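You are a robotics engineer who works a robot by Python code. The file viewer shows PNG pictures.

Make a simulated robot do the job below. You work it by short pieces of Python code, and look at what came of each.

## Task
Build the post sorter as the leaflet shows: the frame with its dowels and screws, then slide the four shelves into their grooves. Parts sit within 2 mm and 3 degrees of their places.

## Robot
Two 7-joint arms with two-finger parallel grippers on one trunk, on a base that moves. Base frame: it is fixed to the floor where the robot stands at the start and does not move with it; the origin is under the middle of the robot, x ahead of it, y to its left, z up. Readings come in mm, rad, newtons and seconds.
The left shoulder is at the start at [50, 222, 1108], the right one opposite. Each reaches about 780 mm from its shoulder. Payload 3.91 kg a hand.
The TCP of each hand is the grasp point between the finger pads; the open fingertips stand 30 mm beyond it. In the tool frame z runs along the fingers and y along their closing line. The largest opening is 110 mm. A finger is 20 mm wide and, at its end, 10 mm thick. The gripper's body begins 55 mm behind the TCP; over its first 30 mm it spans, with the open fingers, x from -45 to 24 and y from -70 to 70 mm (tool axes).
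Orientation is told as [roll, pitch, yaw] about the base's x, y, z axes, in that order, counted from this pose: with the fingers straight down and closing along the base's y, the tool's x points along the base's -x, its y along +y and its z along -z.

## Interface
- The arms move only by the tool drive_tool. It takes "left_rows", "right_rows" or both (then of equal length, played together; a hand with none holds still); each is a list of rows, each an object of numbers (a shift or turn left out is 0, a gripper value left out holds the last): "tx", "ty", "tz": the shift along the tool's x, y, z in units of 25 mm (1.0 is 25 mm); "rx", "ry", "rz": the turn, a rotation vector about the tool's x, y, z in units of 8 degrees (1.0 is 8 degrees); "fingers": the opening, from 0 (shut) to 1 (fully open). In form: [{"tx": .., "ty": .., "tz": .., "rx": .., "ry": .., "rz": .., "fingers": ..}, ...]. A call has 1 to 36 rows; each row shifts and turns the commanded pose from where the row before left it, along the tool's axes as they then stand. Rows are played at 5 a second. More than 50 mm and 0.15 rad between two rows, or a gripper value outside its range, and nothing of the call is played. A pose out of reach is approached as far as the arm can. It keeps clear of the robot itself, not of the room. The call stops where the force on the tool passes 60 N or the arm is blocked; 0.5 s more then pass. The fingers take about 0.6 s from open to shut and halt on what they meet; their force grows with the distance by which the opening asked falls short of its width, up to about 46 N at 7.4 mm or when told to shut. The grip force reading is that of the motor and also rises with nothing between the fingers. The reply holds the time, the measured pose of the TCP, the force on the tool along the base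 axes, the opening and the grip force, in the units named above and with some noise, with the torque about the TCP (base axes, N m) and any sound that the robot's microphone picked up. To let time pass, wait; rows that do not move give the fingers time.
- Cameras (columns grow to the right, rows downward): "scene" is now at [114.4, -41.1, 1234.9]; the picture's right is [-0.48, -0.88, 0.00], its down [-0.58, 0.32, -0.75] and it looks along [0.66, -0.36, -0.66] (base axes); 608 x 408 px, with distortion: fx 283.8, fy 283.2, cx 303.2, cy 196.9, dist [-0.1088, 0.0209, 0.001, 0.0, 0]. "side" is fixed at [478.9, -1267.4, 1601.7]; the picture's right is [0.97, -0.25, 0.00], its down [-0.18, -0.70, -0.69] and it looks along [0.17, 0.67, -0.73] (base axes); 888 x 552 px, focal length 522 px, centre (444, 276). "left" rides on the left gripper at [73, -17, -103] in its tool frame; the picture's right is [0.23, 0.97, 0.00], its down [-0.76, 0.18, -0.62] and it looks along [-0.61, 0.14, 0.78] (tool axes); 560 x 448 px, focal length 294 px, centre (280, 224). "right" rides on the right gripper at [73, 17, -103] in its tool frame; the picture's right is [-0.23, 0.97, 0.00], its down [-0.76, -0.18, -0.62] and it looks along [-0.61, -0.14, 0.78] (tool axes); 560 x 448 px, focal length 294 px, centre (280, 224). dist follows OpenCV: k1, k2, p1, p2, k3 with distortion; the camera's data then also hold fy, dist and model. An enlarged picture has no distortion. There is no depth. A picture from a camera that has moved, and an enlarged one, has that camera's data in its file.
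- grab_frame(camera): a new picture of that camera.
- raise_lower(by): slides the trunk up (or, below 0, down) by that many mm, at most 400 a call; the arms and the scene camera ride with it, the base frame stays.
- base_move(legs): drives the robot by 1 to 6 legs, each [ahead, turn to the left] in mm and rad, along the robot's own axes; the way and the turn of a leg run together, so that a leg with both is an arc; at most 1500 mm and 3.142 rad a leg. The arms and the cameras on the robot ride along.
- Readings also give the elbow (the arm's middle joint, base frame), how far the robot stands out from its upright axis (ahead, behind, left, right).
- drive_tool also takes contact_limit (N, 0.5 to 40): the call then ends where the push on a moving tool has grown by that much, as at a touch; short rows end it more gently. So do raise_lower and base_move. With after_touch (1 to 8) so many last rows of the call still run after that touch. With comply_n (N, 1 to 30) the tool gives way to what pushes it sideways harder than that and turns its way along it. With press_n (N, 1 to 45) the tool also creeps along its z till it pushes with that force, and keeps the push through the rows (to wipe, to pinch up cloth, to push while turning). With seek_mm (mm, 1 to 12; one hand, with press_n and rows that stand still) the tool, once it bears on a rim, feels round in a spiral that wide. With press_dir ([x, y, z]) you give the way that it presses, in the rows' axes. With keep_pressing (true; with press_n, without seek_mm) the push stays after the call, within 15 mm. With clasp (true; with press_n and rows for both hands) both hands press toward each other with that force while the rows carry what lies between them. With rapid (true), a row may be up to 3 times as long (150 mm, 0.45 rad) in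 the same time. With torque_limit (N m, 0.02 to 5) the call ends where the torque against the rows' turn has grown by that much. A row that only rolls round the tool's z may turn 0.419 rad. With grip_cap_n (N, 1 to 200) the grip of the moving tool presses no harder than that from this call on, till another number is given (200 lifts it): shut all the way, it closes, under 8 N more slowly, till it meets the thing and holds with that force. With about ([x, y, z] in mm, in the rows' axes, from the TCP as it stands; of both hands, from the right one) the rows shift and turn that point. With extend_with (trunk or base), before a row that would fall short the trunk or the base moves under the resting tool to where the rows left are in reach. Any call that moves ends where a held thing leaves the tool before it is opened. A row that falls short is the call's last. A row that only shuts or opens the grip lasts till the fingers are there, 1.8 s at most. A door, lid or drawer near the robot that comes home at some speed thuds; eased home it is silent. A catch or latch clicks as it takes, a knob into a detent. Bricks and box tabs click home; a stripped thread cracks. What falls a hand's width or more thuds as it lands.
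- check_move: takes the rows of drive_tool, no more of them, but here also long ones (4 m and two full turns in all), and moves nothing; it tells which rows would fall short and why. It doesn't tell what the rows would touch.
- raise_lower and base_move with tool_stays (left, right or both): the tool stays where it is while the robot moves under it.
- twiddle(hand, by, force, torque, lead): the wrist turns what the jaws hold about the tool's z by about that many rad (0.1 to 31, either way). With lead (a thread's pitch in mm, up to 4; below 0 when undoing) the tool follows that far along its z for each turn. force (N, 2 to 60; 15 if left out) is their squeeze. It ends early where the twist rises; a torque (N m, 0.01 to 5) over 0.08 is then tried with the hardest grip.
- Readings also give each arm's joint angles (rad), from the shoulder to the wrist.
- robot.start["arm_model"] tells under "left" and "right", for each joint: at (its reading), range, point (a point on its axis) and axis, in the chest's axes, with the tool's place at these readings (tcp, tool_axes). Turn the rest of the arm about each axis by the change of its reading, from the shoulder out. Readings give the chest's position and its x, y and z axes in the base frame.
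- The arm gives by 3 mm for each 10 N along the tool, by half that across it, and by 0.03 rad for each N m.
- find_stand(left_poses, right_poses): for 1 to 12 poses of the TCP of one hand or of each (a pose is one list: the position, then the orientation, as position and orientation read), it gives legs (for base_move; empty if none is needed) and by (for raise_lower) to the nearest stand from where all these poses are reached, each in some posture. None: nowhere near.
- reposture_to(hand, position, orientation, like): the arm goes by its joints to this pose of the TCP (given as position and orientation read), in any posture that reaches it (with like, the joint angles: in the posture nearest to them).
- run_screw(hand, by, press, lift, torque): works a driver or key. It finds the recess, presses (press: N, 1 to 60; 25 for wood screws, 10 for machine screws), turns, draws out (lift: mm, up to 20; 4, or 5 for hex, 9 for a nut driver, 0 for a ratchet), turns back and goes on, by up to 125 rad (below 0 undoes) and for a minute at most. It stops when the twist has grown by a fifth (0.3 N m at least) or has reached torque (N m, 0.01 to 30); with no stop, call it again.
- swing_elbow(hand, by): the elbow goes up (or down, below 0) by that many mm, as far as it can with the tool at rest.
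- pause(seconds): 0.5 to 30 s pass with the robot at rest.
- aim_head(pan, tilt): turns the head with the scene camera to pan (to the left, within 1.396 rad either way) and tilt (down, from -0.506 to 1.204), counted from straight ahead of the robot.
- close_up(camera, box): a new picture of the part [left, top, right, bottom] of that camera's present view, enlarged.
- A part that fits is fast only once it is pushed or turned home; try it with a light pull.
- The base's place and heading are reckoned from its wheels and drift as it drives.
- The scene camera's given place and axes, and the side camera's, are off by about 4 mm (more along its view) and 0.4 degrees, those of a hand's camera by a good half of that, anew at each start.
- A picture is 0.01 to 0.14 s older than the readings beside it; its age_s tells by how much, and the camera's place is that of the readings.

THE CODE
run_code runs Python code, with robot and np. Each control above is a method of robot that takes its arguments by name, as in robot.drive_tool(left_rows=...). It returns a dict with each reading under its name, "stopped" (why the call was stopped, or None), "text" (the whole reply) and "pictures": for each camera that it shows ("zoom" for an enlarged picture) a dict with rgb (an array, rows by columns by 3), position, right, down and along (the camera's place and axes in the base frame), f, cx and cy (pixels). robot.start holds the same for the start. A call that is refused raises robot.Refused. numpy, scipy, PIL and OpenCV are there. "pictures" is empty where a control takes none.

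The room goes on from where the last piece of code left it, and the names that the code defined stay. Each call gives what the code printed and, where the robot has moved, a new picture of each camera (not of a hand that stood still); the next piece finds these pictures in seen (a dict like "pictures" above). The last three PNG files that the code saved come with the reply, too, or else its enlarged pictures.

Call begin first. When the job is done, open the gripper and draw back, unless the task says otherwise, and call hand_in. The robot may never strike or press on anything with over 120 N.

Request:
begin()

```text
The code runs in /workdir/runs/start0.
t: 0.0
left_position: [399.6, -46.5, 1067.7]
left_orientation: [-0.001, 0.0, 0.0]
left_ft_force: [0.3, 0.5, 0.0]
left_torque: [-0.02, -0.02, 0.01]
left_grip_width: 109.9
left_grip_force: 0.0
left_joint angles: [2.007, 0.093, -1.609, 1.44, -1.141, 1.628, -1.791]
left_elbow: [324.8, 231.8, 1232.1]
right_position: [292.3, -379.4, 1033.2]
right_orientation: [0.001, 0.001, 0.0]
right_ft_force: [0.1, 0.3, 0.2]
right_torque: [0.0, -0.02, -0.02]
right_grip_width: 110.2
right_grip_force: 0.0
right_joint angles: [0.81, 1.611, -0.389, 2.162, -1.302, 1.899, -2.529]
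right_elbow: [59.0, -521.2, 1123.6]
trunk travel left (down, up): [-350.0, 132.0]
robot x, y, heading: [-0.4, 1.3, -0.005]
stands out: [446.0, 293.0, 293.0, 583.0]
chest position: [-0.0, 0.5, 1107.0]
chest axes: [[1.0, 0.0, 0.0], [0.0, 1.0, 0.0], [0.0, 0.0, 1.0]]
head pan, tilt: [-0.504, 0.723]
at 0 s; pictures: scene, right, left, side
```

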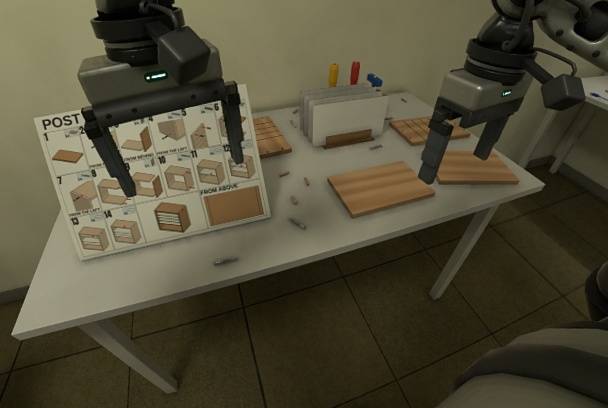

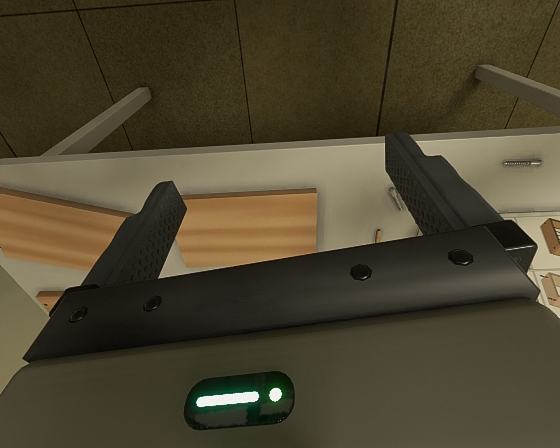

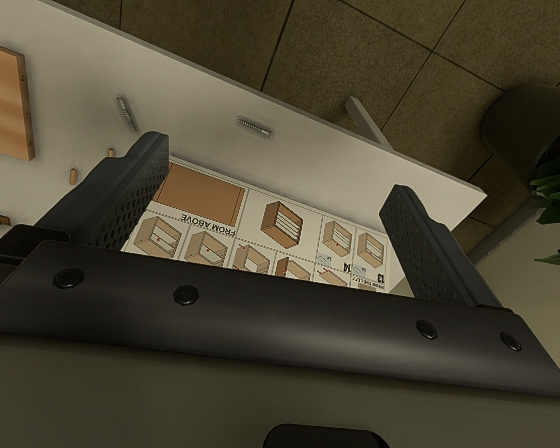

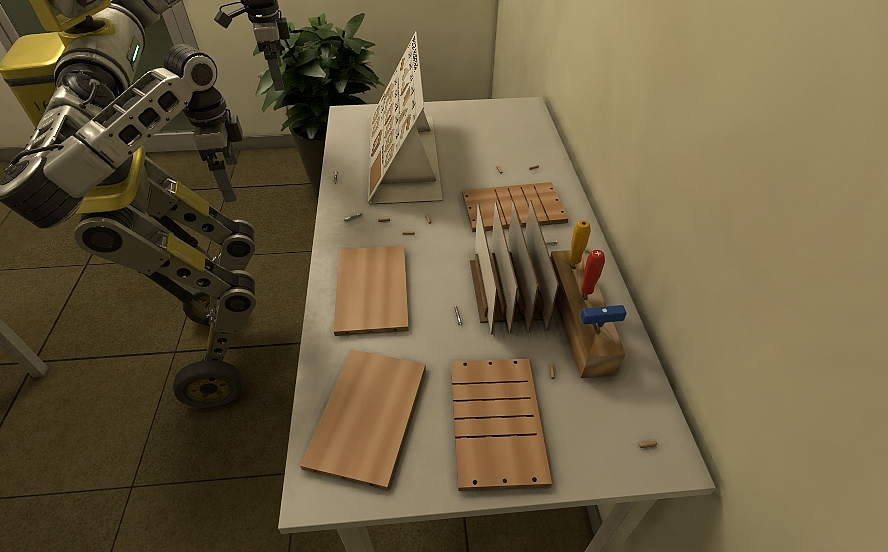

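```python
import json, time
s=robot.start
for k,v in s.items():
    if k not in('pictures','text'): print(k, v)
for c,p in s['pictures'].items():
    print(c,{k:(v if k!='rgb' else v.shape) for k,v in p.items()})
print([m for m in dir(robot) if not m.startswith('_')])
```

```text
stopped None
t 0.0
left_position [399.6, -46.5, 1067.7]
left_orientation [-0.001, 0.0, 0.0]
left_ft_force [0.3, 0.5, 0.0]
left_torque [-0.02, -0.02, 0.01]
left_grip_width 109.9
left_grip_force 0.0
left_joint angles [2.007, 0.093, -1.609, 1.44, -1.141, 1.628, -1.791]
left_elbow [324.8, 231.8, 1232.1]
right_position [292.3, -379.4, 1033.2]
right_orientation [0.001, 0.001, 0.0]
right_ft_force [0.1, 0.3, 0.2]
right_torque [0.0, -0.02, -0.02]
right_grip_width 110.2
right_grip_force 0.0
right_joint angles [0.81, 1.611, -0.389, 2.162, -1.302, 1.899, -2.529]
right_elbow [59.0, -521.2, 1123.6]
trunk travel left (down, up) [-350.0, 132.0]
robot x, y, heading [-0.4, 1.3, -0.005]
stands out [446.0, 293.0, 293.0, 583.0]
chest position [-0.0, 0.5, 1107.0]
chest axes [[1.0, 0.0, 0.0], [0.0, 1.0, 0.0], [0.0, 0.0, 1.0]]
head pan, tilt [-0.504, 0.723]
arm_model {'left': {'at': [2.00626, 0.0925, -1.60972, 1.43972, -1.14092, 1.62909, -1.78984], 'range': [[-1.15192, 2.96706], [-0.40143, 2.56563], [-2.56563, 2.56563], [0.03491, 2.51327], [-2.86234, 2.86234], [-2.00713, 2.00713], [-3.00197, 3.00197]], 'point': [[50.0, 157.8, 0.0], [50.0, 222.2, 0.0], [130.6, 230.5, 37.5], [320.7, 229.8, 125.1], [358.3, 144.5, 138.8], [400.9, -46.3, 150.2], [400.9, -46.4, 95.2]], 'axis': [[0.0, -1.0, 0.0], [-0.4219, 0.0, 0.9067], [-0.9028, -0.0924, -0.42], [0.4183, 0.0388, -0.9075], [-0.2173, 0.9743, -0.0585], [0.976, 0.2177, -0.0001], [0.0, 0.0002, 1.0]], 'slides': [False, False, False, False, False, False, False], 'tcp': [400.9, -46.4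, -39.8], 'tool_axes': [[-1.0, -0.0004, 0.0], [-0.0004, 1.0, -0.0002], [0.0, -0.0002, -1.0]]}, 'right': {'at': [0.80948, 1.61181, -0.38938, 2.16281, -1.30202, 1.89962, -2.52846], 'range': [[-1.15192, 2.96706], [-0.40143, 2.56563], [-2.56563, 2.56563], [0.03491, 2.51327], [-2.86234, 2.86234], [-2.00713, 2.00713], [-3.00197, 3.00197]], 'point': [[50.0, -157.8, 0.0], [50.0, -222.2, 0.0], [47.4, -311.4, 2.5], [59.4, -519.9, 16.6], [140.5, -486.5, 51.4], [292.0, -379.8, 114.6], [292.0, -379.8, 59.6]], 'axis': [[0.0, -1.0, 0.0], [-0.6898, 0.0, -0.724], [-0.0297, -0.9992, 0.0283], [-0.4074, 0.0379, 0.9125], [0.774, 0.5446, 0.323], [-0.5755, 0.8178, 0.0001], [0.0, 0.0001, -1.0]], 'slides': [False, False, False, False, False, False, False], 'tcp': [292.0, -379.8, -75.4], 'tool_axes': [[-1.0, -0.0001, 0.0], [-0.0001, 1.0, 0.0001], [0.0, 0.0001, -1.0]]}}
scene {'position': array([ 114.4,  -41.1, 1234.9]), 'right': array([-0.4837, -0.8753,  0.    ]), 'down': array([-0.5784,  0.3196, -0.7505]), 'along': array([ 0.6569, -0.363 , -0.6608]), 'f': 283.8, 'cx': 303.2, 'cy': 196.9, 'fy': 283.2, 'dist': array([-0.1088,  0.0209,  0.001 ,  0.    ,  0.    ]), 'model': 'radial', 'age_s': 0.025, 'rgb': (408, 608, 3)}
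right {'position': array([ 218.6, -362.3, 1135.1]), 'right': array([ 0.2271,  0.9739, -0.    ]), 'down': array([ 0.7619, -0.1777,  0.6228]), 'along': array([ 0.6065, -0.1415, -0.7824]), 'f': 294.2, 'cx': 280.0, 'cy': 224.0, 'age_s': 0.044, 'rgb': (448, 560, 3)}
left {'position': array([ 329.3,  -62.7, 1170.5]), 'right': array([-2.269e-01,  9.740e-01,  7.000e-04]), 'down': array([0.7614, 0.1769, 0.6235]), 'along': array([ 0.6071,  0.1421, -0.7818]), 'f': 294.2, 'cx': 280.0, 'cy': 224.0, 'age_s': 0.023, 'rgb': (448, 560, 3)}
side {'position': array([  478.9, -1267.4,  1601.7]), 'right': array([ 0.9678, -0.2519,  0.    ]), 'down': array([-0.1829, -0.7029, -0.6874]), 'along': array([ 0.1731,  0.6652, -0.7263]), 'f': 522.4, 'cx': 444.0, 'cy': 276.0, 'age_s': 0.034, 'rgb': (552, 888, 3)}
['Refused', 'start']
at 0 s; pictures: none, as the robot has not moved
```

```python
lib = r'''
import numpy as np, cv2, time
from scipy.spatial.transform import Rotation as Rot
from PIL import Image
R0=np.diag([-1.,1.,-1.])
def rpy2R(o): return Rot.from_euler('xyz',o).as_matrix()@R0
def R2rpy(R): return Rot.from_matrix(R@R0.T).as_euler('xyz')
def unit(v):
    v=np.array(v,float); return v/np.linalg.norm(v)
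def rotv(v): return Rot.from_rotvec(np.array(v,float)).as_matrix()
def Rz(a): return rotv([0,0,a])
def Rx(a): return rotv([a,0,0])
def Ry(a): return rotv([0,a,0])
def Rzy(z,y):
    z=unit(z); y=np.array(y,float); y=unit(y-z*(y@z)); return np.column_stack([np.cross(y,z),y,z])
def Rzx(z,x):
    z=unit(z); x=np.array(x,float); x=unit(x-z*(x@z)); return np.column_stack([x,np.cross(z,x),z])
D=np.pi/180
S={}
def upd(r):
    for k,v in r.items():
        if k not in ('pictures',): S[k]=v
    return r
def pose(h): return np.array(S[h+'_position'],float), rpy2R(S[h+'_orientation'])
def rows_between(p0,Ra,p1,Rb,n):
    rv=Rot.from_matrix(Ra.T@Rb).as_rotvec()
    rows=[];R=Ra.copy()
    for i in range(n):
        d=R.T@((p1-p0)/n)/25.
        w=rv/n/(8*D)
        rows.append(dict(tx=float(d[0]),ty=float(d[1]),tz=float(d[2]),rx=float(w[0]),ry=float(w[1]),rz=float(w[2])))
        R=R@rotv(rv/n)
    return rows
def nrows(p0,Ra,p1,Rb,step=30,astep=0.11):
    a=np.linalg.norm(Rot.from_matrix(Ra.T@Rb).as_rotvec())
    return max(1,int(np.ceil(max(np.linalg.norm(p1-p0)/step,a/astep))))
def brief(h):
    p,R=pose(h)
    return f"{h} p={np.round(p,1).tolist()} o={S[h+'_orientation']} F={S[h+'_ft_force']} T={S[h+'_torque']} w={S[h+'_grip_width']} g={S[h+'_grip_force']}"
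def cam_ray(c,u,v):
    x=(u-c['cx'])/c['f']; y=(v-c['cy'])/c.get('fy',c['f'])
    if 'dist' in c and c['dist'] is not None:
        q=cv2.undistortPoints(np.array([[[x,y]]],float),np.eye(3),np.array(c['dist'],float)); x,y=q[0,0]
    d=np.array(c['along'])+x*np.array(c['right'])+y*np.array(c['down'])
    return np.array(c['position'],float),unit(d)
def on_z(c,u,v,z):
    o,d=cam_ray(c,u,v); return o+d*(z-o[2])/d[2]
def on_plane(c,u,v,p,n):
    o,d=cam_ray(c,u,v); n=np.array(n,float); return o+d*((np.array(p)-o)@n)/(d@n)
def proj(c,P):
    P=np.atleast_2d(np.array(P,float))-np.array(c['position'])
    Q=np.column_stack([P@c['right'],P@c['down'],P@c['along']])
    x=Q[:,0]/Q[:,2];y=Q[:,1]/Q[:,2]
    if 'dist' in c and c['dist'] is not None:
        k1,k2,p1,p2,k3=c['dist']; r2=x*x+y*y; k=1+k1*r2+k2*r2**2+k3*r2**3
        x,y=x*k+2*p1*x*y+p2*(r2+2*x*x), y*k+p1*(r2+2*y*y)+2*p2*x*y
    return np.column_stack([c['cx']+c['f']*x,c['cy']+c.get('fy',c['f'])*y]).squeeze()
def tri(rays):
    A=np.zeros((3,3));b=np.zeros(3)
    for o,d in rays:
        M=np.eye(3)-np.outer(d,d);A+=M;b+=M@o
    p=np.linalg.solve(A,b)
    return p,[round(float(np.linalg.norm(np.cross(p-o,d))),2) for o,d in rays]
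def save(img,name,scale=1):
    if isinstance(img,dict): img=img['rgb']
    img=np.array(img,np.uint8)
    if scale!=1: img=cv2.resize(img,None,fx=scale,fy=scale,interpolation=cv2.INTER_CUBIC)
    Image.fromarray(img).save(name)
def grab(cam):
    r=robot.grab_frame(camera=cam); return r['pictures'][cam]
def zoom(cam,box,name=None):
    r=robot.close_up(camera=cam,box=[int(round(b)) for b in box]); c=r['pictures']['zoom']
    if name: save(c,name)
    return c
'''
open('lib.py','w').write(lib); exec(lib)
upd(robot.start)
def go(h,p=None,R=None,step=30,astep=0.11,fingers=None,show=True,**kw):
    p0,Ra=pose(h)
    p=p0 if p is None else np.array(p,float); R=Ra if R is None else R
    n=nrows(p0,Ra,p,R,step,astep); rows=rows_between(p0,Ra,p,R,n)
    if fingers is not None: rows[0]['fingers']=fingers
    for i in range(0,n,36):
        r=upd(robot.drive_tool(**{h+'_rows':rows[i:i+36]},**kw))
        if r['stopped']: print('STOP',r['stopped']); break
    if show: print(brief(h))
    return r
r=go('left',[330,280,1080])
print(r['text']); print(r.keys(), r['pictures'].keys())
r=upd(robot.aim_head(pan=0.0,tilt=0.6))
print(r['text'])
```

```text
left p=[330.2, 279.0, 1081.4] o=[-0.002, 0.0, 0.0] F=[0.6, 0.8, 0.3] T=[0.01, -0.01, -0.01] w=109.9 g=0.0
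t: 2.9
left_position: [330.2, 279.0, 1081.4]
left_orientation: [-0.002, 0.0, 0.0]
left_ft_force: [0.6, 0.8, 0.3]
left_torque: [0.01, -0.01, -0.01]
left_grip_width: 109.9
left_grip_force: 0.0
left_joint angles: [2.054, 1.196, -1.525, 2.089, -1.155, 1.901, -2.175]
left_elbow: [163.7, 491.4, 1170.0]
right_position: [292.4, -379.6, 1033.1]
right_orientation: [0.001, 0.001, 0.0]
right_ft_force: [0.1, 0.1, 0.1]
right_torque: [-0.02, -0.02, 0.0]
right_grip_width: 110.2
right_grip_force: 0.1
right_joint angles: [0.806, 1.618, -0.394, 2.166, -1.304, 1.888, -2.531]
right_elbow: [60.2, -521.0, 1128.8]
left joints allow a turn about the tool's z of: [0.873, -5.236]
trunk travel left (down, up): [-350.0, 132.0]
robot x, y, heading: [-0.4, 1.3, -0.005]
stands out: [378.0, 293.0, 554.0, 583.0]
chest position: [0.4, -0.6, 1109.5]
chest axes: [[1.0, -0.0001, -0.0002], [0.0001, 1.0, 0.0002], [0.0002, -0.0002, 1.0]]
head pan, tilt: [-0.504, 0.723]
dict_keys(['stopped', 'text', 't', 'left_position', 'left_orientation', 'left_ft_force', 'left_torque', 'left_grip_width', 'left_grip_force', 'left_joint angles', 'left_elbow', 'right_position', 'right_orientation', 'right_ft_force', 'right_torque', 'right_grip_width', 'right_grip_force', 'right_joint angles', 'right_elbow', "left joints allow a turn about the tool's z of", 'trunk travel left (down, up)', 'robot x, y, heading', 'stands out', 'chest position', 'chest axes', 'head pan, tilt', 'pictures']) dict_keys([])
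t: 4.2
left_position: [330.2, 278.9, 1081.3]
left_orientation: [-0.001, 0.0, 0.0]
left_ft_force: [0.2, -0.2, -0.4]
left_torque: [0.02, 0.03, -0.01]
left_grip_width: 109.9
left_grip_force: 0.0
left_joint angles: [2.054, 1.194, -1.527, 2.087, -1.155, 1.901, -2.173]
left_elbow: [163.7, 491.4, 1170.0]
right_position: [292.3, -379.4, 1033.2]
right_orientation: [0.001, 0.001, 0.0]
right_ft_force: [0.2, 0.4, 0.3]
right_torque: [0.01, 0.02, -0.02]
right_grip_width: 110.2
right_grip_force: 0.0
right_joint angles: [0.806, 1.618, -0.394, 2.166, -1.304, 1.888, -2.531]
right_elbow: [58.7, -520.2, 1128.9]
trunk travel left (down, up): [-350.0, 132.0]
robot x, y, heading: [-0.4, 1.3, -0.005]
stands out: [378.0, 293.0, 554.0, 583.0]
chest position: [0.3, -0.4, 1109.5]
chest axes: [[1.0, 0.0, 0.0], [0.0, 1.0, 0.0], [0.0, 0.0, 1.0]]
head pan, tilt: [-0.002, 0.6]
at 4 s; pictures: scene, left, side
```

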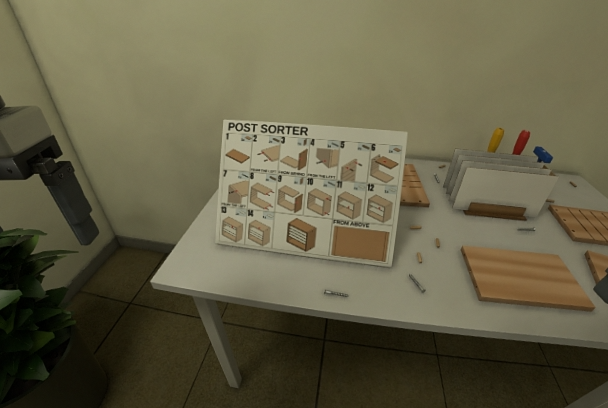

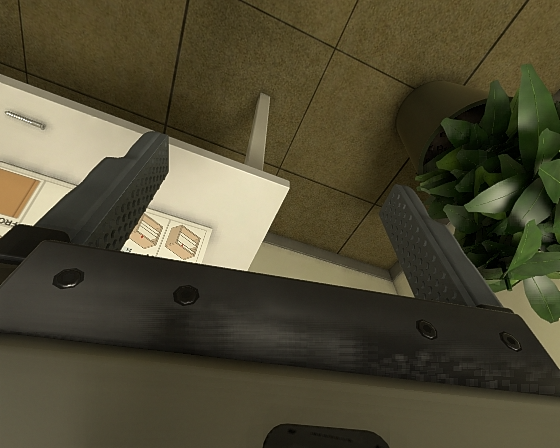

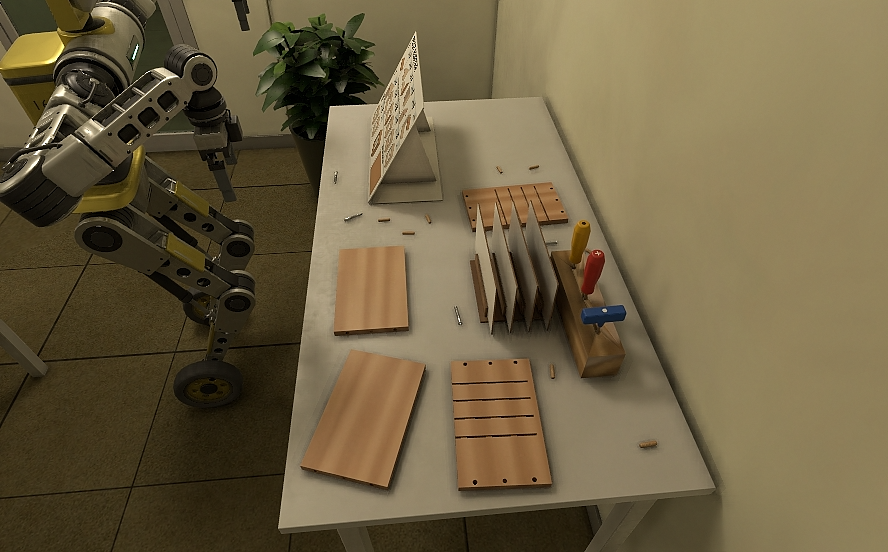

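```python
c=zoom('scene',[210,110,415,275],'a.png'); print(c['rgb'].shape,{k:v for k,v in c.items() if k!='rgb'})
c=zoom('scene',[215,128,315,195],'b.png'); print(c['rgb'].shape)
c=zoom('scene',[305,132,405,199],'c.png')
```

```text
(410, 608, 3) {'position': array([ 1.2940e+02, -2.0000e-01,  1.2473e+03]), 'right': array([-0.0016, -1.    ,  0.    ]), 'down': array([-0.565 ,  0.0009, -0.8251]), 'along': array([ 0.8251, -0.0014, -0.565 ]), 'f': 684.7, 'cx': 280.2, 'cy': 216.1, 'age_s': 0.036}
(410, 608, 3)
at 4 s; pictures: a.png, b.png, c.png
```

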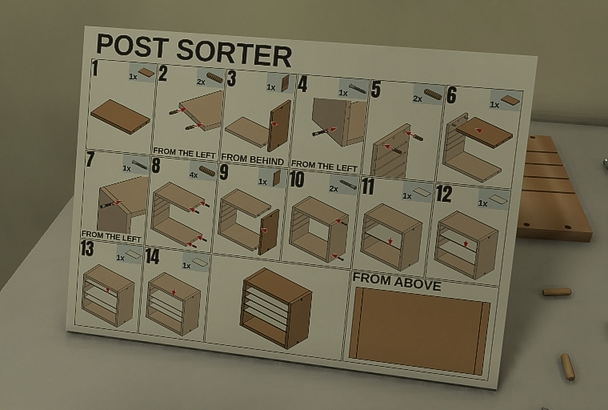

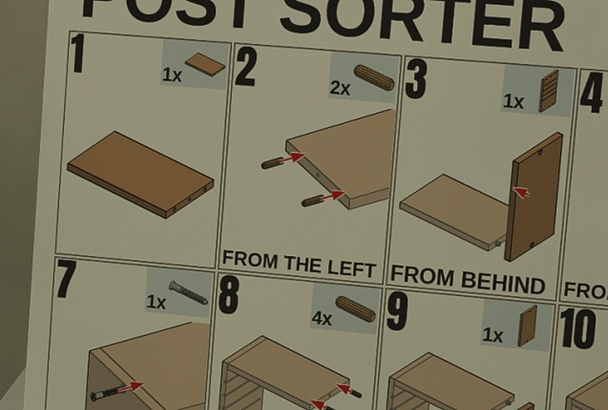

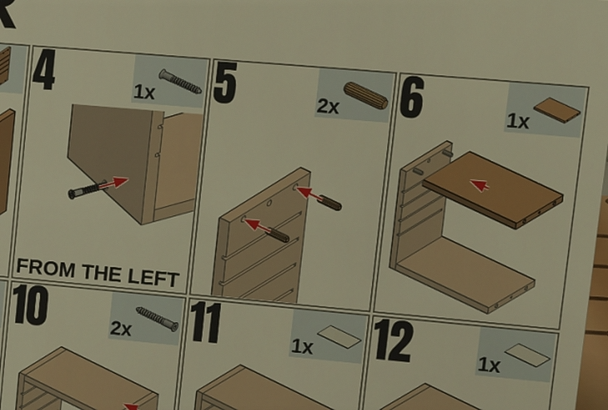

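```python
c=zoom('scene',[215,165,310,225],'a.png')
c=zoom('scene',[305,170,400,230],'b.png')
c=zoom('scene',[213,205,335,262],'c.png')
```

```text
at 4 s; pictures: a.png, b.png, c.png
```

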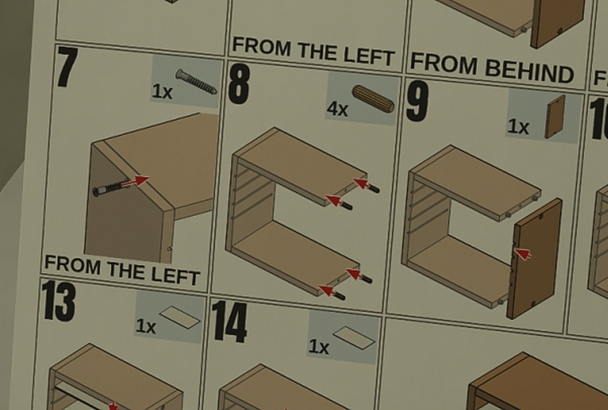

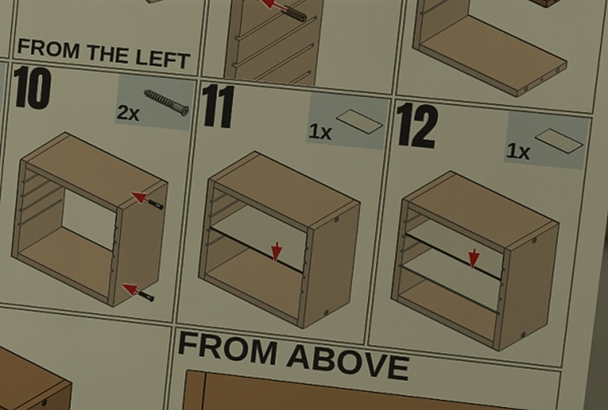

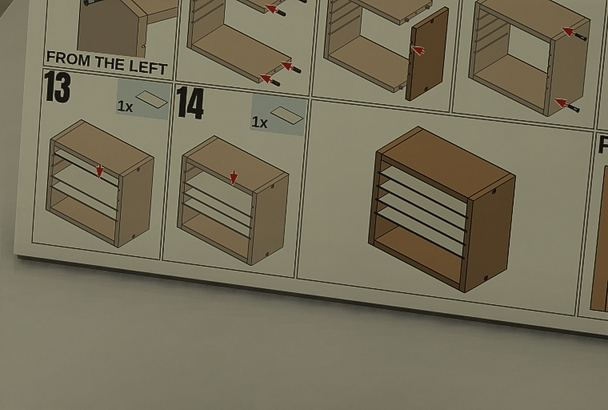

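```python
c=zoom('side',[440,150,660,290],'a.png'); print(c['rgb'].shape)
c=zoom('side',[430,340,680,500],'b.png')
c=zoom('side',[290,160,490,350],'c.png')
```

```text
(552, 888, 3)
at 4 s; pictures: a.png, b.png, c.png
```

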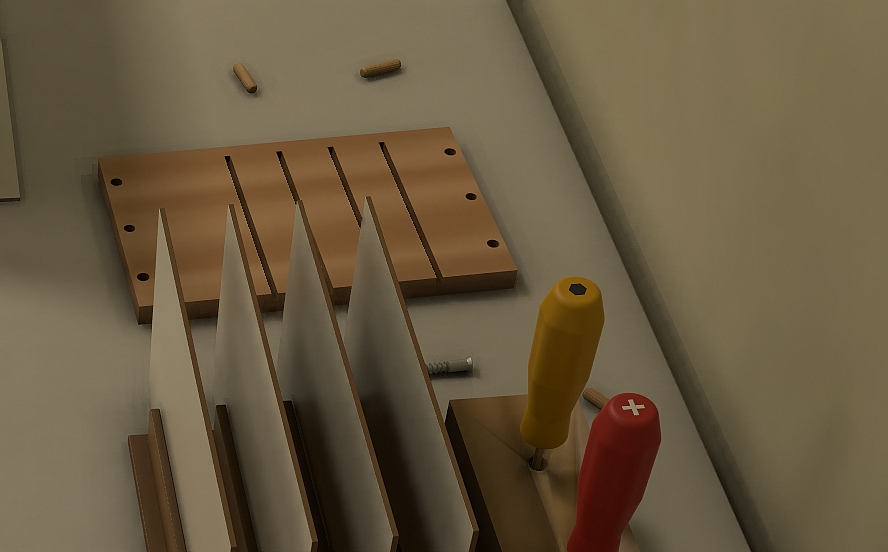

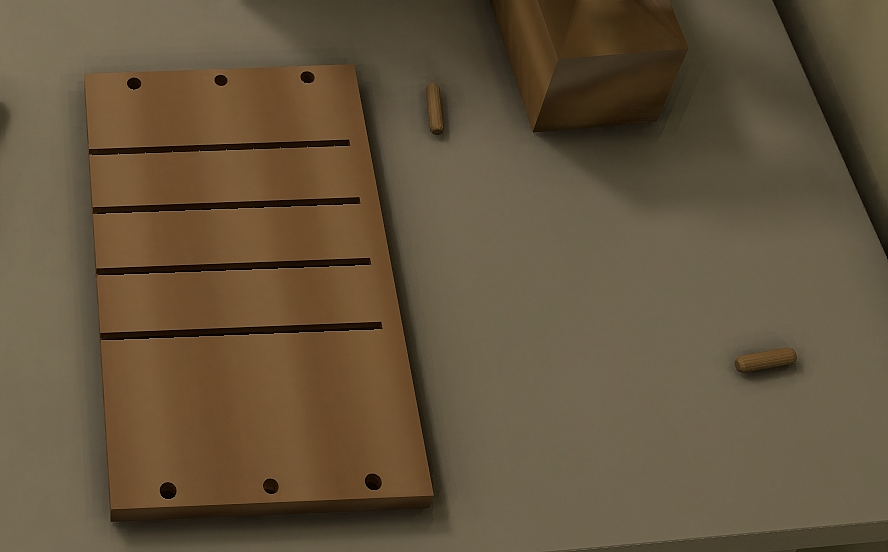

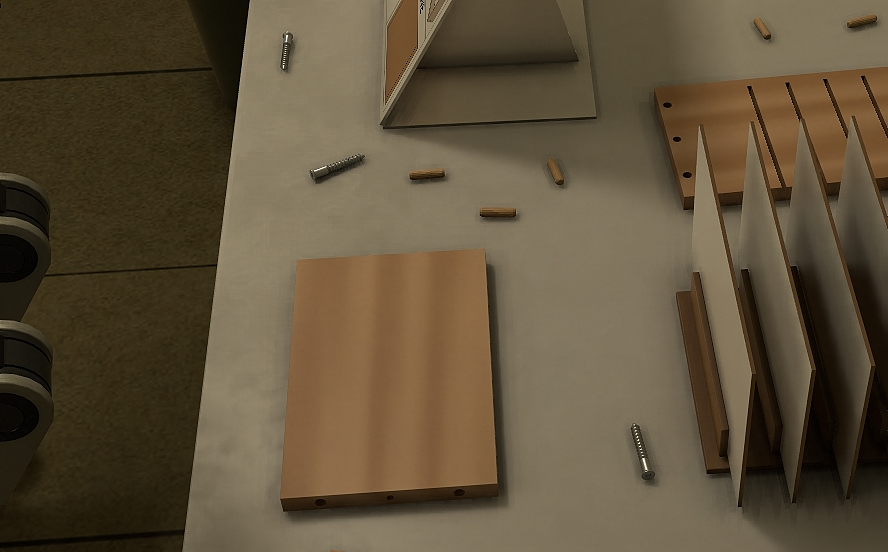

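```python
c=zoom('side',[520,210,660,390],'a.png')
c=zoom('side',[435,295,485,335],'b.png')
c=zoom('side',[290,330,450,500],'c.png')
```

```text
at 4 s; pictures: a.png, b.png, c.png
```

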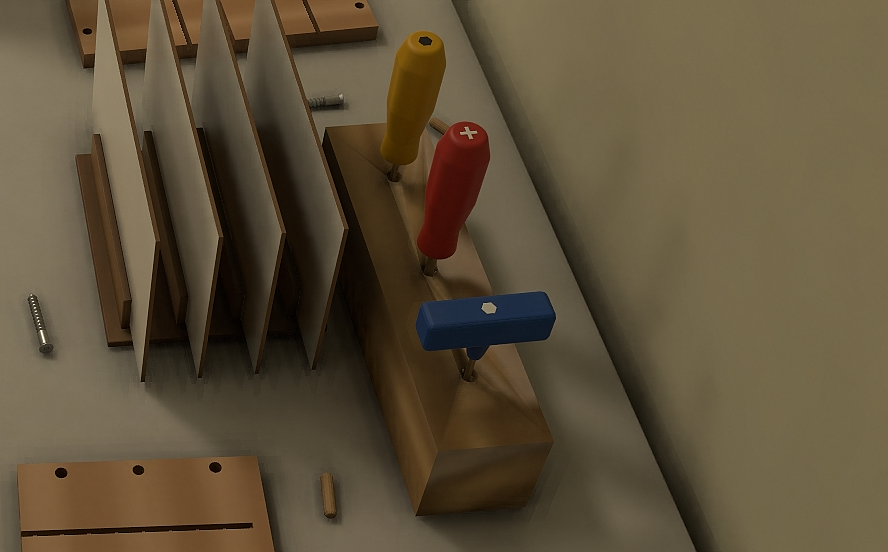

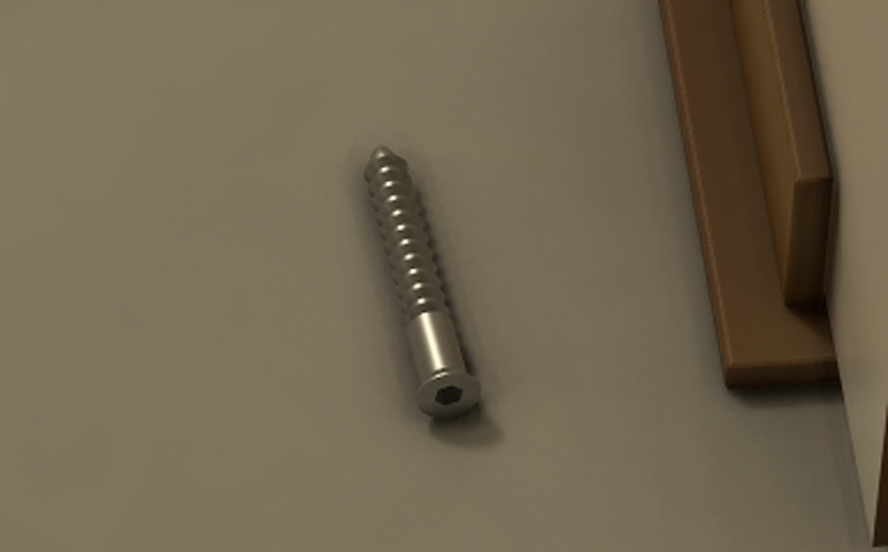

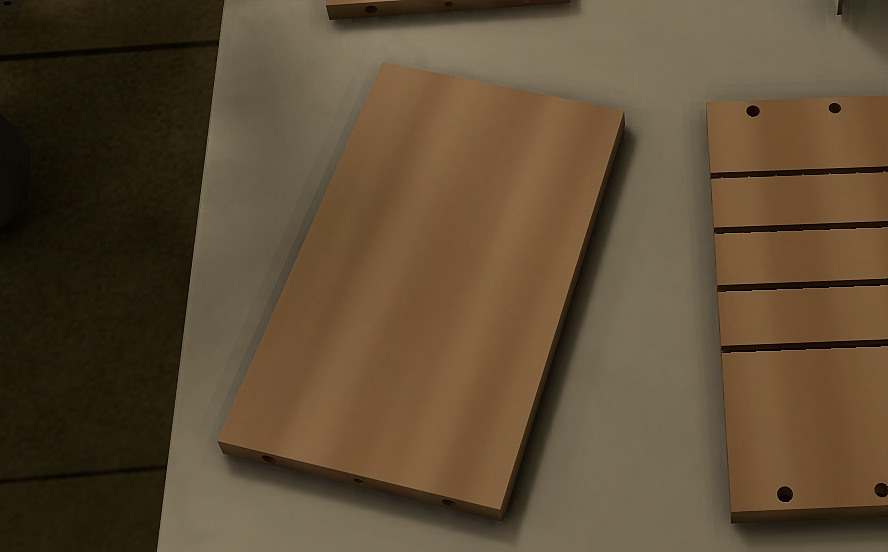

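```python
r=go('right',[250,-480,1120])
r=upd(robot.aim_head(pan=-0.55,tilt=0.65))
sc=grab('scene'); sd=grab('side')
save(sc,'a.png',2); 
```

```text
right p=[249.0, -478.9, 1120.4] o=[0.003, 0.001, 0.002] F=[0.5, -0.3, -0.8] T=[-0.01, 0.01, -0.01] w=110.2 g=0.0
at 7 s; pictures: scene, right, side, a.png
```

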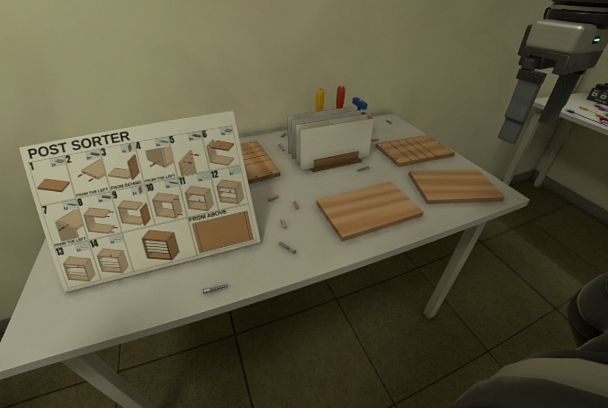

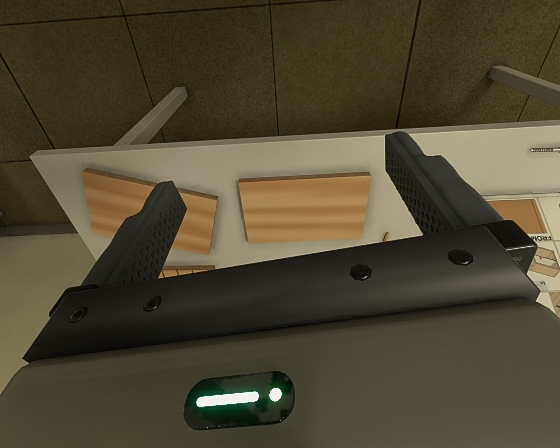

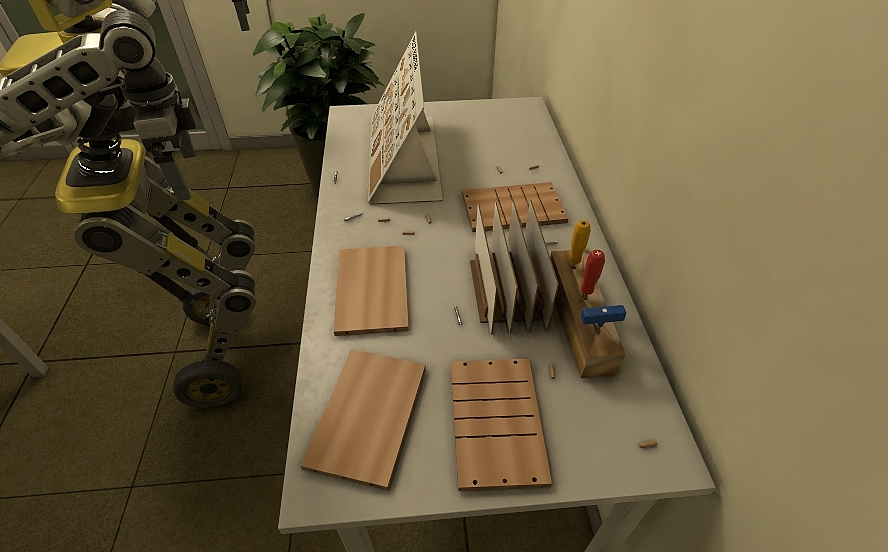

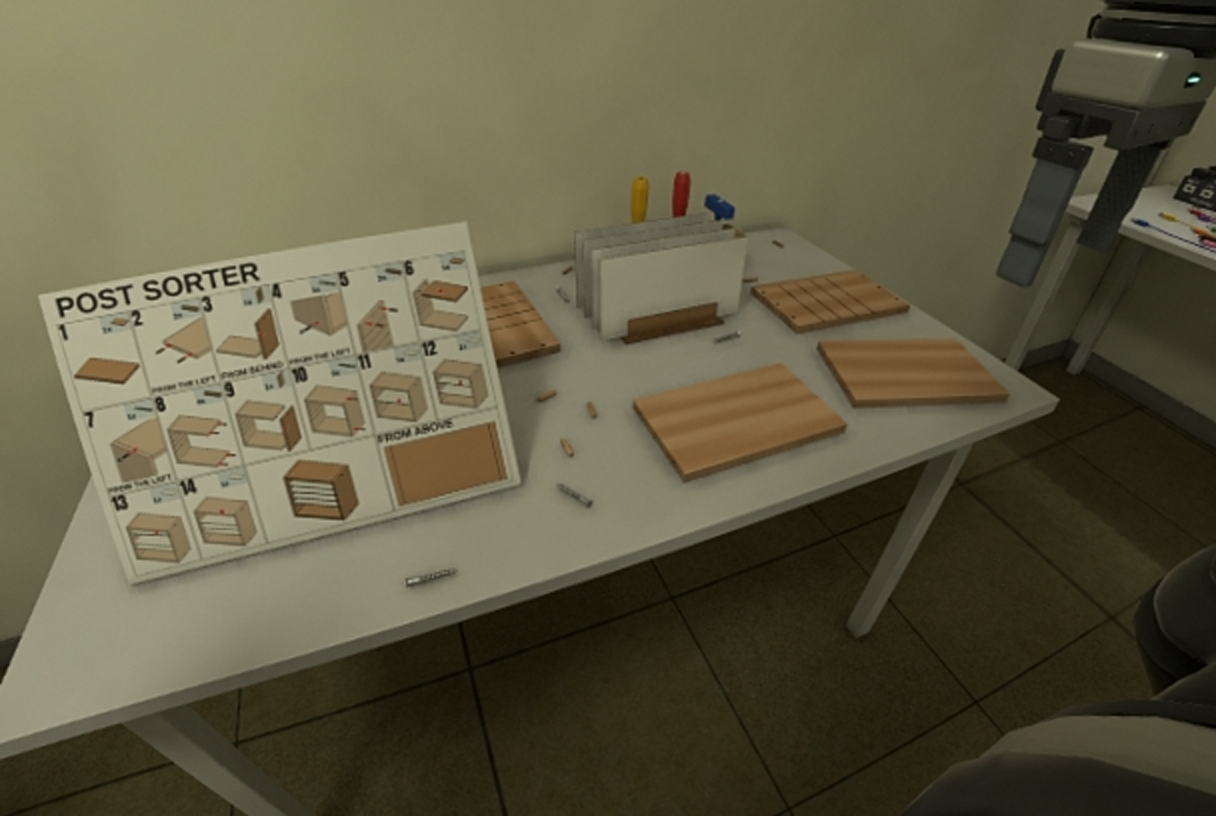

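```python
np.set_printoptions(precision=2,suppress=True,linewidth=160)
prs=[((634,399),(405,246)),((779,364),(409,327)),((845,420),(333,331)),((684,472),(341,248)),((1057,400),(278,528)),((781,228),(715,489)),
((818,342),(351,350)),((960,338),(302,466)),((1007,396),(387,485))]
for a,b in prs:
    print(tri([cam_ray(sc,a[0]/2,a[1]/2),cam_ray(sd,*b)]))
```

```text
(array([ 613.34, -393.1 ,  772.76]), [0.05, 0.05])
(array([ 573.3 , -625.82,  771.77]), [0.18, 0.18])
(array([ 426.87, -600.64,  776.75]), [1.62, 1.62])
(array([ 468.2 , -365.02,  773.94]), [1.42, 1.42])
(array([ 299.4 , -943.71,  757.61]), [1.87, 1.87])
(array([  984.75, -1058.18,   762.53]), [4.82, 4.82])
(array([ 491.41, -660.12,  817.47]), [42.31, 42.31])
(array([ 393.22, -869.13,  820.15]), [42.54, 42.54])
(array([ 417.61, -924.5 ,  731.35]), [58.02, 58.02])
at 7 s; pictures: none, as the robot has not moved
```

```python
lib2=r'''
def ortho(c,z,x0,x1,y0,y1,s=1.0,grid=100,T=None):
    # picture: up = +x, left = +y
    xs=np.arange(x1,x0,-1/s); ys=np.arange(y1,y0,-1/s)
    X,Y=np.meshgrid(xs,ys,indexing='ij')
    P=np.column_stack([X.ravel(),Y.ravel(),np.full(X.size,z)])
    if T is not None: P=T(P)
    uv=proj(c,P).astype(np.float32)
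    im=cv2.remap(np.ascontiguousarray(c['rgb']).astype(np.uint8),uv[:,0].reshape(X.shape)-0.5,uv[:,1].reshape(X.shape)-0.5,cv2.INTER_CUBIC)
    if grid:
        ov=im.copy()
        for x in np.arange(np.ceil(x0/grid)*grid,x1,grid):
            r=int(round((x1-x)*s)); cv2.line(ov,(0,r),(im.shape[1],r),(0,255,255),1); cv2.putText(im,str(int(x)),(2,r-2),0,0.4,(255,255,0),1)
        for y in np.arange(np.ceil(y0/grid)*grid,y1,grid):
            q=int(round((y1-y)*s)); cv2.line(ov,(q,0),(q,im.shape[0]),(0,255,255),1); cv2.putText(im,str(int(y)),(q+2,12),0,0.4,(255,255,0),1)
        im=cv2.addWeighted(im,0.75,ov,0.25,0)
    return im
'''
open('lib.py','a').write(lib2); exec(lib2)
save(ortho(sd,758,250,1250,-1150,450,0.8),'a.png')
for n,uv in dict(nr=(278,528),fr=(715,489),fl=(543,97),nl=(329,105)).items(): print(n,on_z(sd,*uv,758))
print('B',[on_z(sd,*uv,774) for uv in [(351,350),(425,364),(387,485),(302,466)]])
print('A',[on_z(sd,*uv,774) for uv in [(341,248),(405,246),(409,327),(333,331)]])
print('S2',[on_z(sd,*uv,774) for uv in [(452,361),(529,358),(552,483),(458,488)]])
print('S1',[on_z(sd,*uv,774) for uv in [(462,189),(552,182),(568,218),(472,228)]])
```

```text
nr [ 301.32 -943.47  758.  ]
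fr [  982.3  -1059.59   758.  ]
fl [1199.53  208.17  758.  ]
nl [512.43 332.75 758.  ]
B [array([ 453.68, -653.94,  774.  ]), array([ 584.16, -720.95,  774.  ]), array([ 474.21, -927.27,  774.  ]), array([ 346.23, -862.14,  774.  ])]
A [array([ 469.4 , -363.97,  774.  ]), array([ 613.09, -394.45,  774.  ]), array([ 573.21, -627.43,  774.  ]), array([ 425.22, -599.25,  774.  ])]
S2 [array([ 635.09, -727.24,  774.  ]), array([ 778.41, -757.52,  774.  ]), array([ 728.12, -990.09,  774.  ]), array([ 581.67, -960.12,  774.  ])]
S1 [array([ 799.4 , -220.86,  774.  ]), array([1036.68, -251.54,  774.  ]), array([1017.72, -397.08,  774.  ]), array([ 780.68, -373.37,  774.  ])]
at 7 s; pictures: a.png
```

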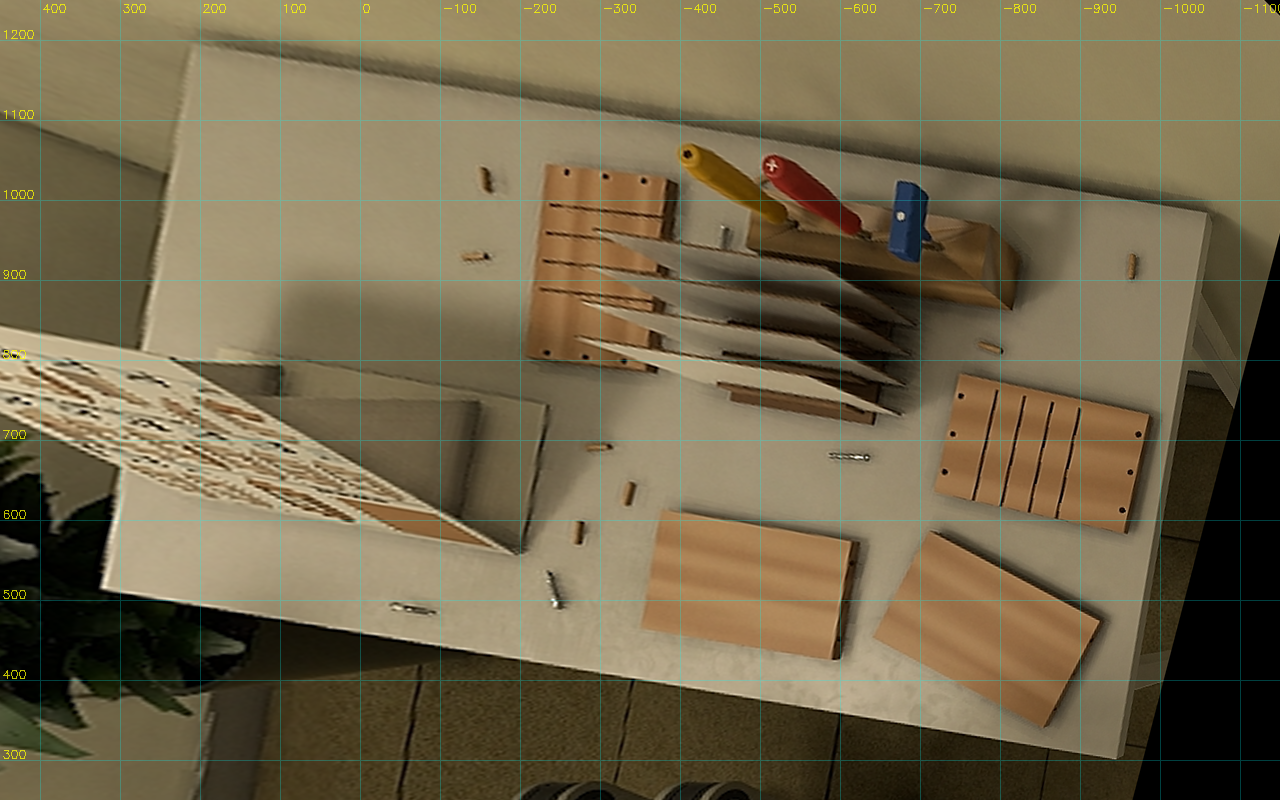

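```python
TH=-9.4*D
Q=Rz(-TH)   # base -> table frame
def cT(c):
    c=dict(c)
    if c.get('T'): return c
    for k in('position','right','down','along'): c[k]=Q@np.array(c[k],float)
    c['T']=True; return c
def pose(h): return Q@np.array(S[h+'_position'],float), Q@rpy2R(S[h+'_orientation'])
def force(h): return Q@np.array(S[h+'_ft_force'],float)
def torque(h): return Q@np.array(S[h+'_torque'],float)
def basepose():
    x,y,a=S['robot x, y, heading']; p=Q@np.array([x,y,0]); return p[0],p[1],a-TH
def toB(p,R): return [float(v) for v in Q.T@np.array(p,float)],[float(v) for v in R2rpy(Q.T@R)]
def brief(h):
    p,R=pose(h)
    return f"{h} p={np.round(p,1).tolist()} z={np.round(R[:,2],3).tolist()} x={np.round(R[:,0],3).tolist()} F={np.round(force(h),1).tolist()} T={np.round(torque(h),2).tolist()} w={S[h+'_grip_width']} g={S[h+'_grip_force']}"
scT,sdT=cT(sc),cT(sd)
for n,a,b in [('yellow',(640,179),(582,222)),('red',(682,173),(597,253)),('blue',(720,201),(603,311)),('shelf0 L',(600,260),(478,204)),('shelf0 R',(747,236),(495,283))]:
    print(n,tri([cam_ray(scT,a[0]/2,a[1]/2),cam_ray(sdT,*b)]))
for n,uv in dict(nr=(278,528),fr=(715,489),fl=(543,97),nl=(329,105)).items(): print(n,on_z(sdT,*uv,758))
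for n,uv in dict(d1=(384,220),d2=(408,233),d3=(428,219),d4=(499,169),d5=(534,167),d6=(552,371),d7=(648,443),s1=(335,177),s2=(353,217),s3=(458,315),s4=(548,242),d8=(590,250)).items(): print(n,on_z(sdT,*uv,762))
def stand(left=None,right=None):
    kw={}
    if left: kw['left_poses']=[sum(toB(p,R),[]) for p,R in left]
    if right: kw['right_poses']=[sum(toB(p,R),[]) for p,R in right]
    r=robot.find_stand(**kw); return r
r=stand(right=[([1035,-380,930],R0)]); print(r['text'])
r=stand(right=[([1035,-570,900],R0)]); print(r['text'])
r=stand(right=[([1035,0,790],R0)]); print(r['text'])
r=upd(robot.aim_head(pan=-1.39,tilt=0.6))
```

```text
yellow (array([1007.45, -446.74,  957.63]), [1.94, 1.94])
red (array([1011.8 , -530.78,  957.98]), [2.8, 2.8])
blue (array([1010.44, -615.36,  898.58]), [2.79, 2.79])
shelf0 L (array([ 832.32, -305.35,  901.85]), [3.19, 3.19])
shelf0 R (array([ 827.12, -547.85,  910.29]), [1.73, 1.73])
nr [ 451.37 -881.58  758.  ]
fr [1142.17 -884.93  758.  ]
fl [1149.43  401.29  758.  ]
nl [451.2  411.97 758.  ]
d1 [ 621.28 -178.25  762.  ]
d2 [ 678.09 -231.42  762.  ]
d3 [ 729.48 -184.28  762.  ]
d4 [938.24   8.39 762.  ]
d5 [1035.9     8.98  762.  ]
d6 [ 932.07 -645.15  762.  ]
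d7 [1061.19 -801.17  762.  ]
s1 [491.76  11.94 762.  ]
s2 [ 544.91 -159.88  762.  ]
s3 [ 770.09 -493.9   762.  ]
s4 [1005.56 -292.98  762.  ]
d8 [1096.53 -328.61  762.  ]
legs: None
by: None
legs: [[0.0, -1.107], [1341.6, 0.0], [0.0, 2.677]]
by: 0.0
legs: [[0.0, 0.464], [1006.2, 0.0], [0.0, -0.464]]
by: -300.0
at 9 s; pictures: scene, side
```

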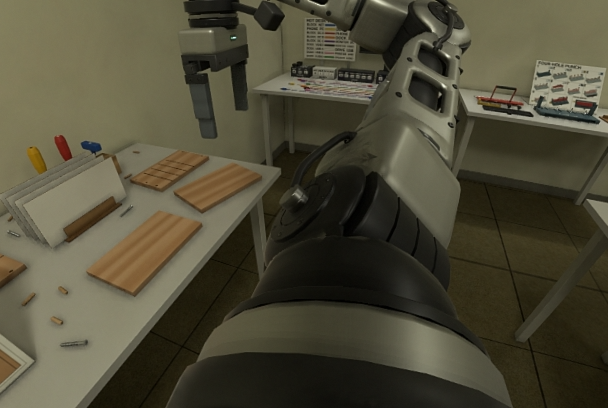

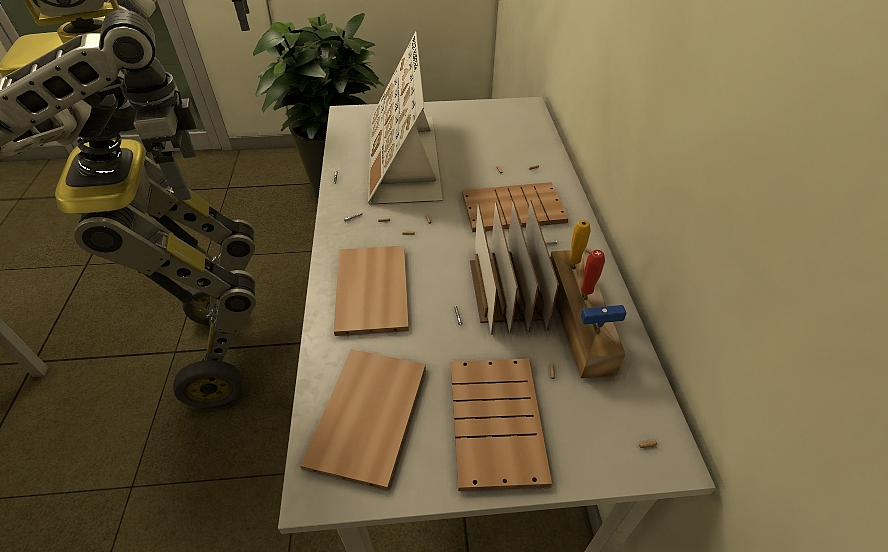

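```python
c=cT(seen['scene'])
for n,uv in dict(leg_near=(520,340),t2_leg1=(270,166),t2_leg2=(291,152),t3_leg=(581,204),own_leg=(262,276)).items(): print(n,on_z(c,*uv,0))
print('t corner',on_z(c,583,201,758), on_z(c,253,91,758), on_z(c,460,91,758))
print('side leg',on_z(sdT,42,373,0),'wheel',on_z(sdT,207,405,0),on_z(sdT,200,322,0))
def Rdown(yaw=0,tilt=0,tdir=None):
    # fingers down; yaw about vertical; tilt: fingers lean toward direction tdir (default: yaw direction)
    if tdir is None: tdir=yaw
    ax=Rz(tdir)@np.array([0,-1,0.])
    return rotv(ax*tilt)@Rz(yaw)@R0
print(Rdown(0,0.5)[:,2])
for P in ([1007,-447,930],[1010,-615,890],[1005,-293,790],[1096,-328,790],[1036,9,790],[938,8,790],[1061,-801,790],[932,-645,790],[947,-158,805],[950,-425,890]):
    for t in (0,30,45):
        r=stand(right=[(P,Rdown(0,t*D))]); L=r['legs']
        if L is None: print(P,t,None); continue
        x,y,a=basepose()
        for d,da in L:
            if abs(da)<1e-6: x+=d*np.cos(a); y+=d*np.sin(a)
            else: a+=da
        print(P,t,np.round([x,y,a],2),r['by'])
```

```text
leg_near [ -679.35 -1013.5      0.  ]
t2_leg1 [ 1149.17 -2165.7      0.  ]
t2_leg2 [ 1077.72 -2511.12     0.  ]
t3_leg [-1519.45 -2479.43     0.  ]
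own_leg [ 637.84 -979.06    0.  ]
t corner [ -568.71 -1042.21   758.  ] [ 1090.28 -1871.46   758.  ] [ -321.12 -2486.42   758.  ]
side leg [-664.38   -9.56    0.  ] wheel [ -46.11 -194.47    0.  ] [-152.76  177.65    0.  ]
[ 0.48  0.   -0.88]
[1007, -447, 930] 0 [ 230.4  -493.51    1.21] 0.0
[1007, -447, 930] 30 [ 269.15 -259.28    0.42] 0.0
[1007, -447, 930] 45 [ 269.15 -259.28    0.42] 0.0
[1010, -615, 890] 0 [ 242.44 -567.53    1.21] 0.0
[1010, -615, 890] 30 [ 230.4  -493.51    1.21] 0.0
[1010, -615, 890] 45 [ 230.4  -493.51    0.68] 0.0
[1005, -293, 790] 0 [ 245.3  -111.24    1.21] -100.0
[1005, -293, 790] 30 [ 245.3  -111.24    0.68] -100.0
[1005, -293, 790] 45 [307.48 -25.01   0.16] -200.0
[1096, -328, 790] 0 None
[1096, -328, 790] 30 [ 257.27 -185.2     1.21] -300.0
[1096, -328, 790] 45 [ 257.27 -185.2     1.21] -300.0
[1036, 9, 790] 0 [804.24 662.87   0.16] -100.0
[1036, 9, 790] 30 [233.49 -37.03   1.21] -100.0
[1036, 9, 790] 45 [221.55  36.86   1.21] -100.0
[938, 8, 790] 0 [233.49 -37.03   1.21] -100.0
[938, 8, 790] 30 [221.55  36.86   0.68] -100.0
[938, 8, 790] 45 [295.61  48.73   0.16] -100.0
[1061, -801, 790] 0 [  782.03 -1088.45     0.68] -100.0
[1061, -801, 790] 30 [  782.03 -1088.45     0.42] -100.0
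[1061, -801, 790] 45 [ 242.44 -567.53    0.68] -200.0
[932, -645, 790] 0 [ 242.44 -567.53    1.21] -100.0
[932, -645, 790] 30 [ 292.88 -407.41    0.16] -100.0
[932, -645, 790] 45 [ 281.06 -333.29    0.16] -100.0
[947, -158, 805] 0 [ 245.3  -111.24    1.21] -100.0
[947, -158, 805] 30 [307.48 -25.01   0.16] -100.0
[947, -158, 805] 45 [295.61  48.73   0.16] 0.0
[950, -425, 890] 0 [ 269.15 -259.28    0.42] 0.0
[950, -425, 890] 30 [ 257.27 -185.2     0.42] 0.0
[950, -425, 890] 45 [307.48 -25.01   0.16] 0.0
at 9 s; pictures: scene, side
```

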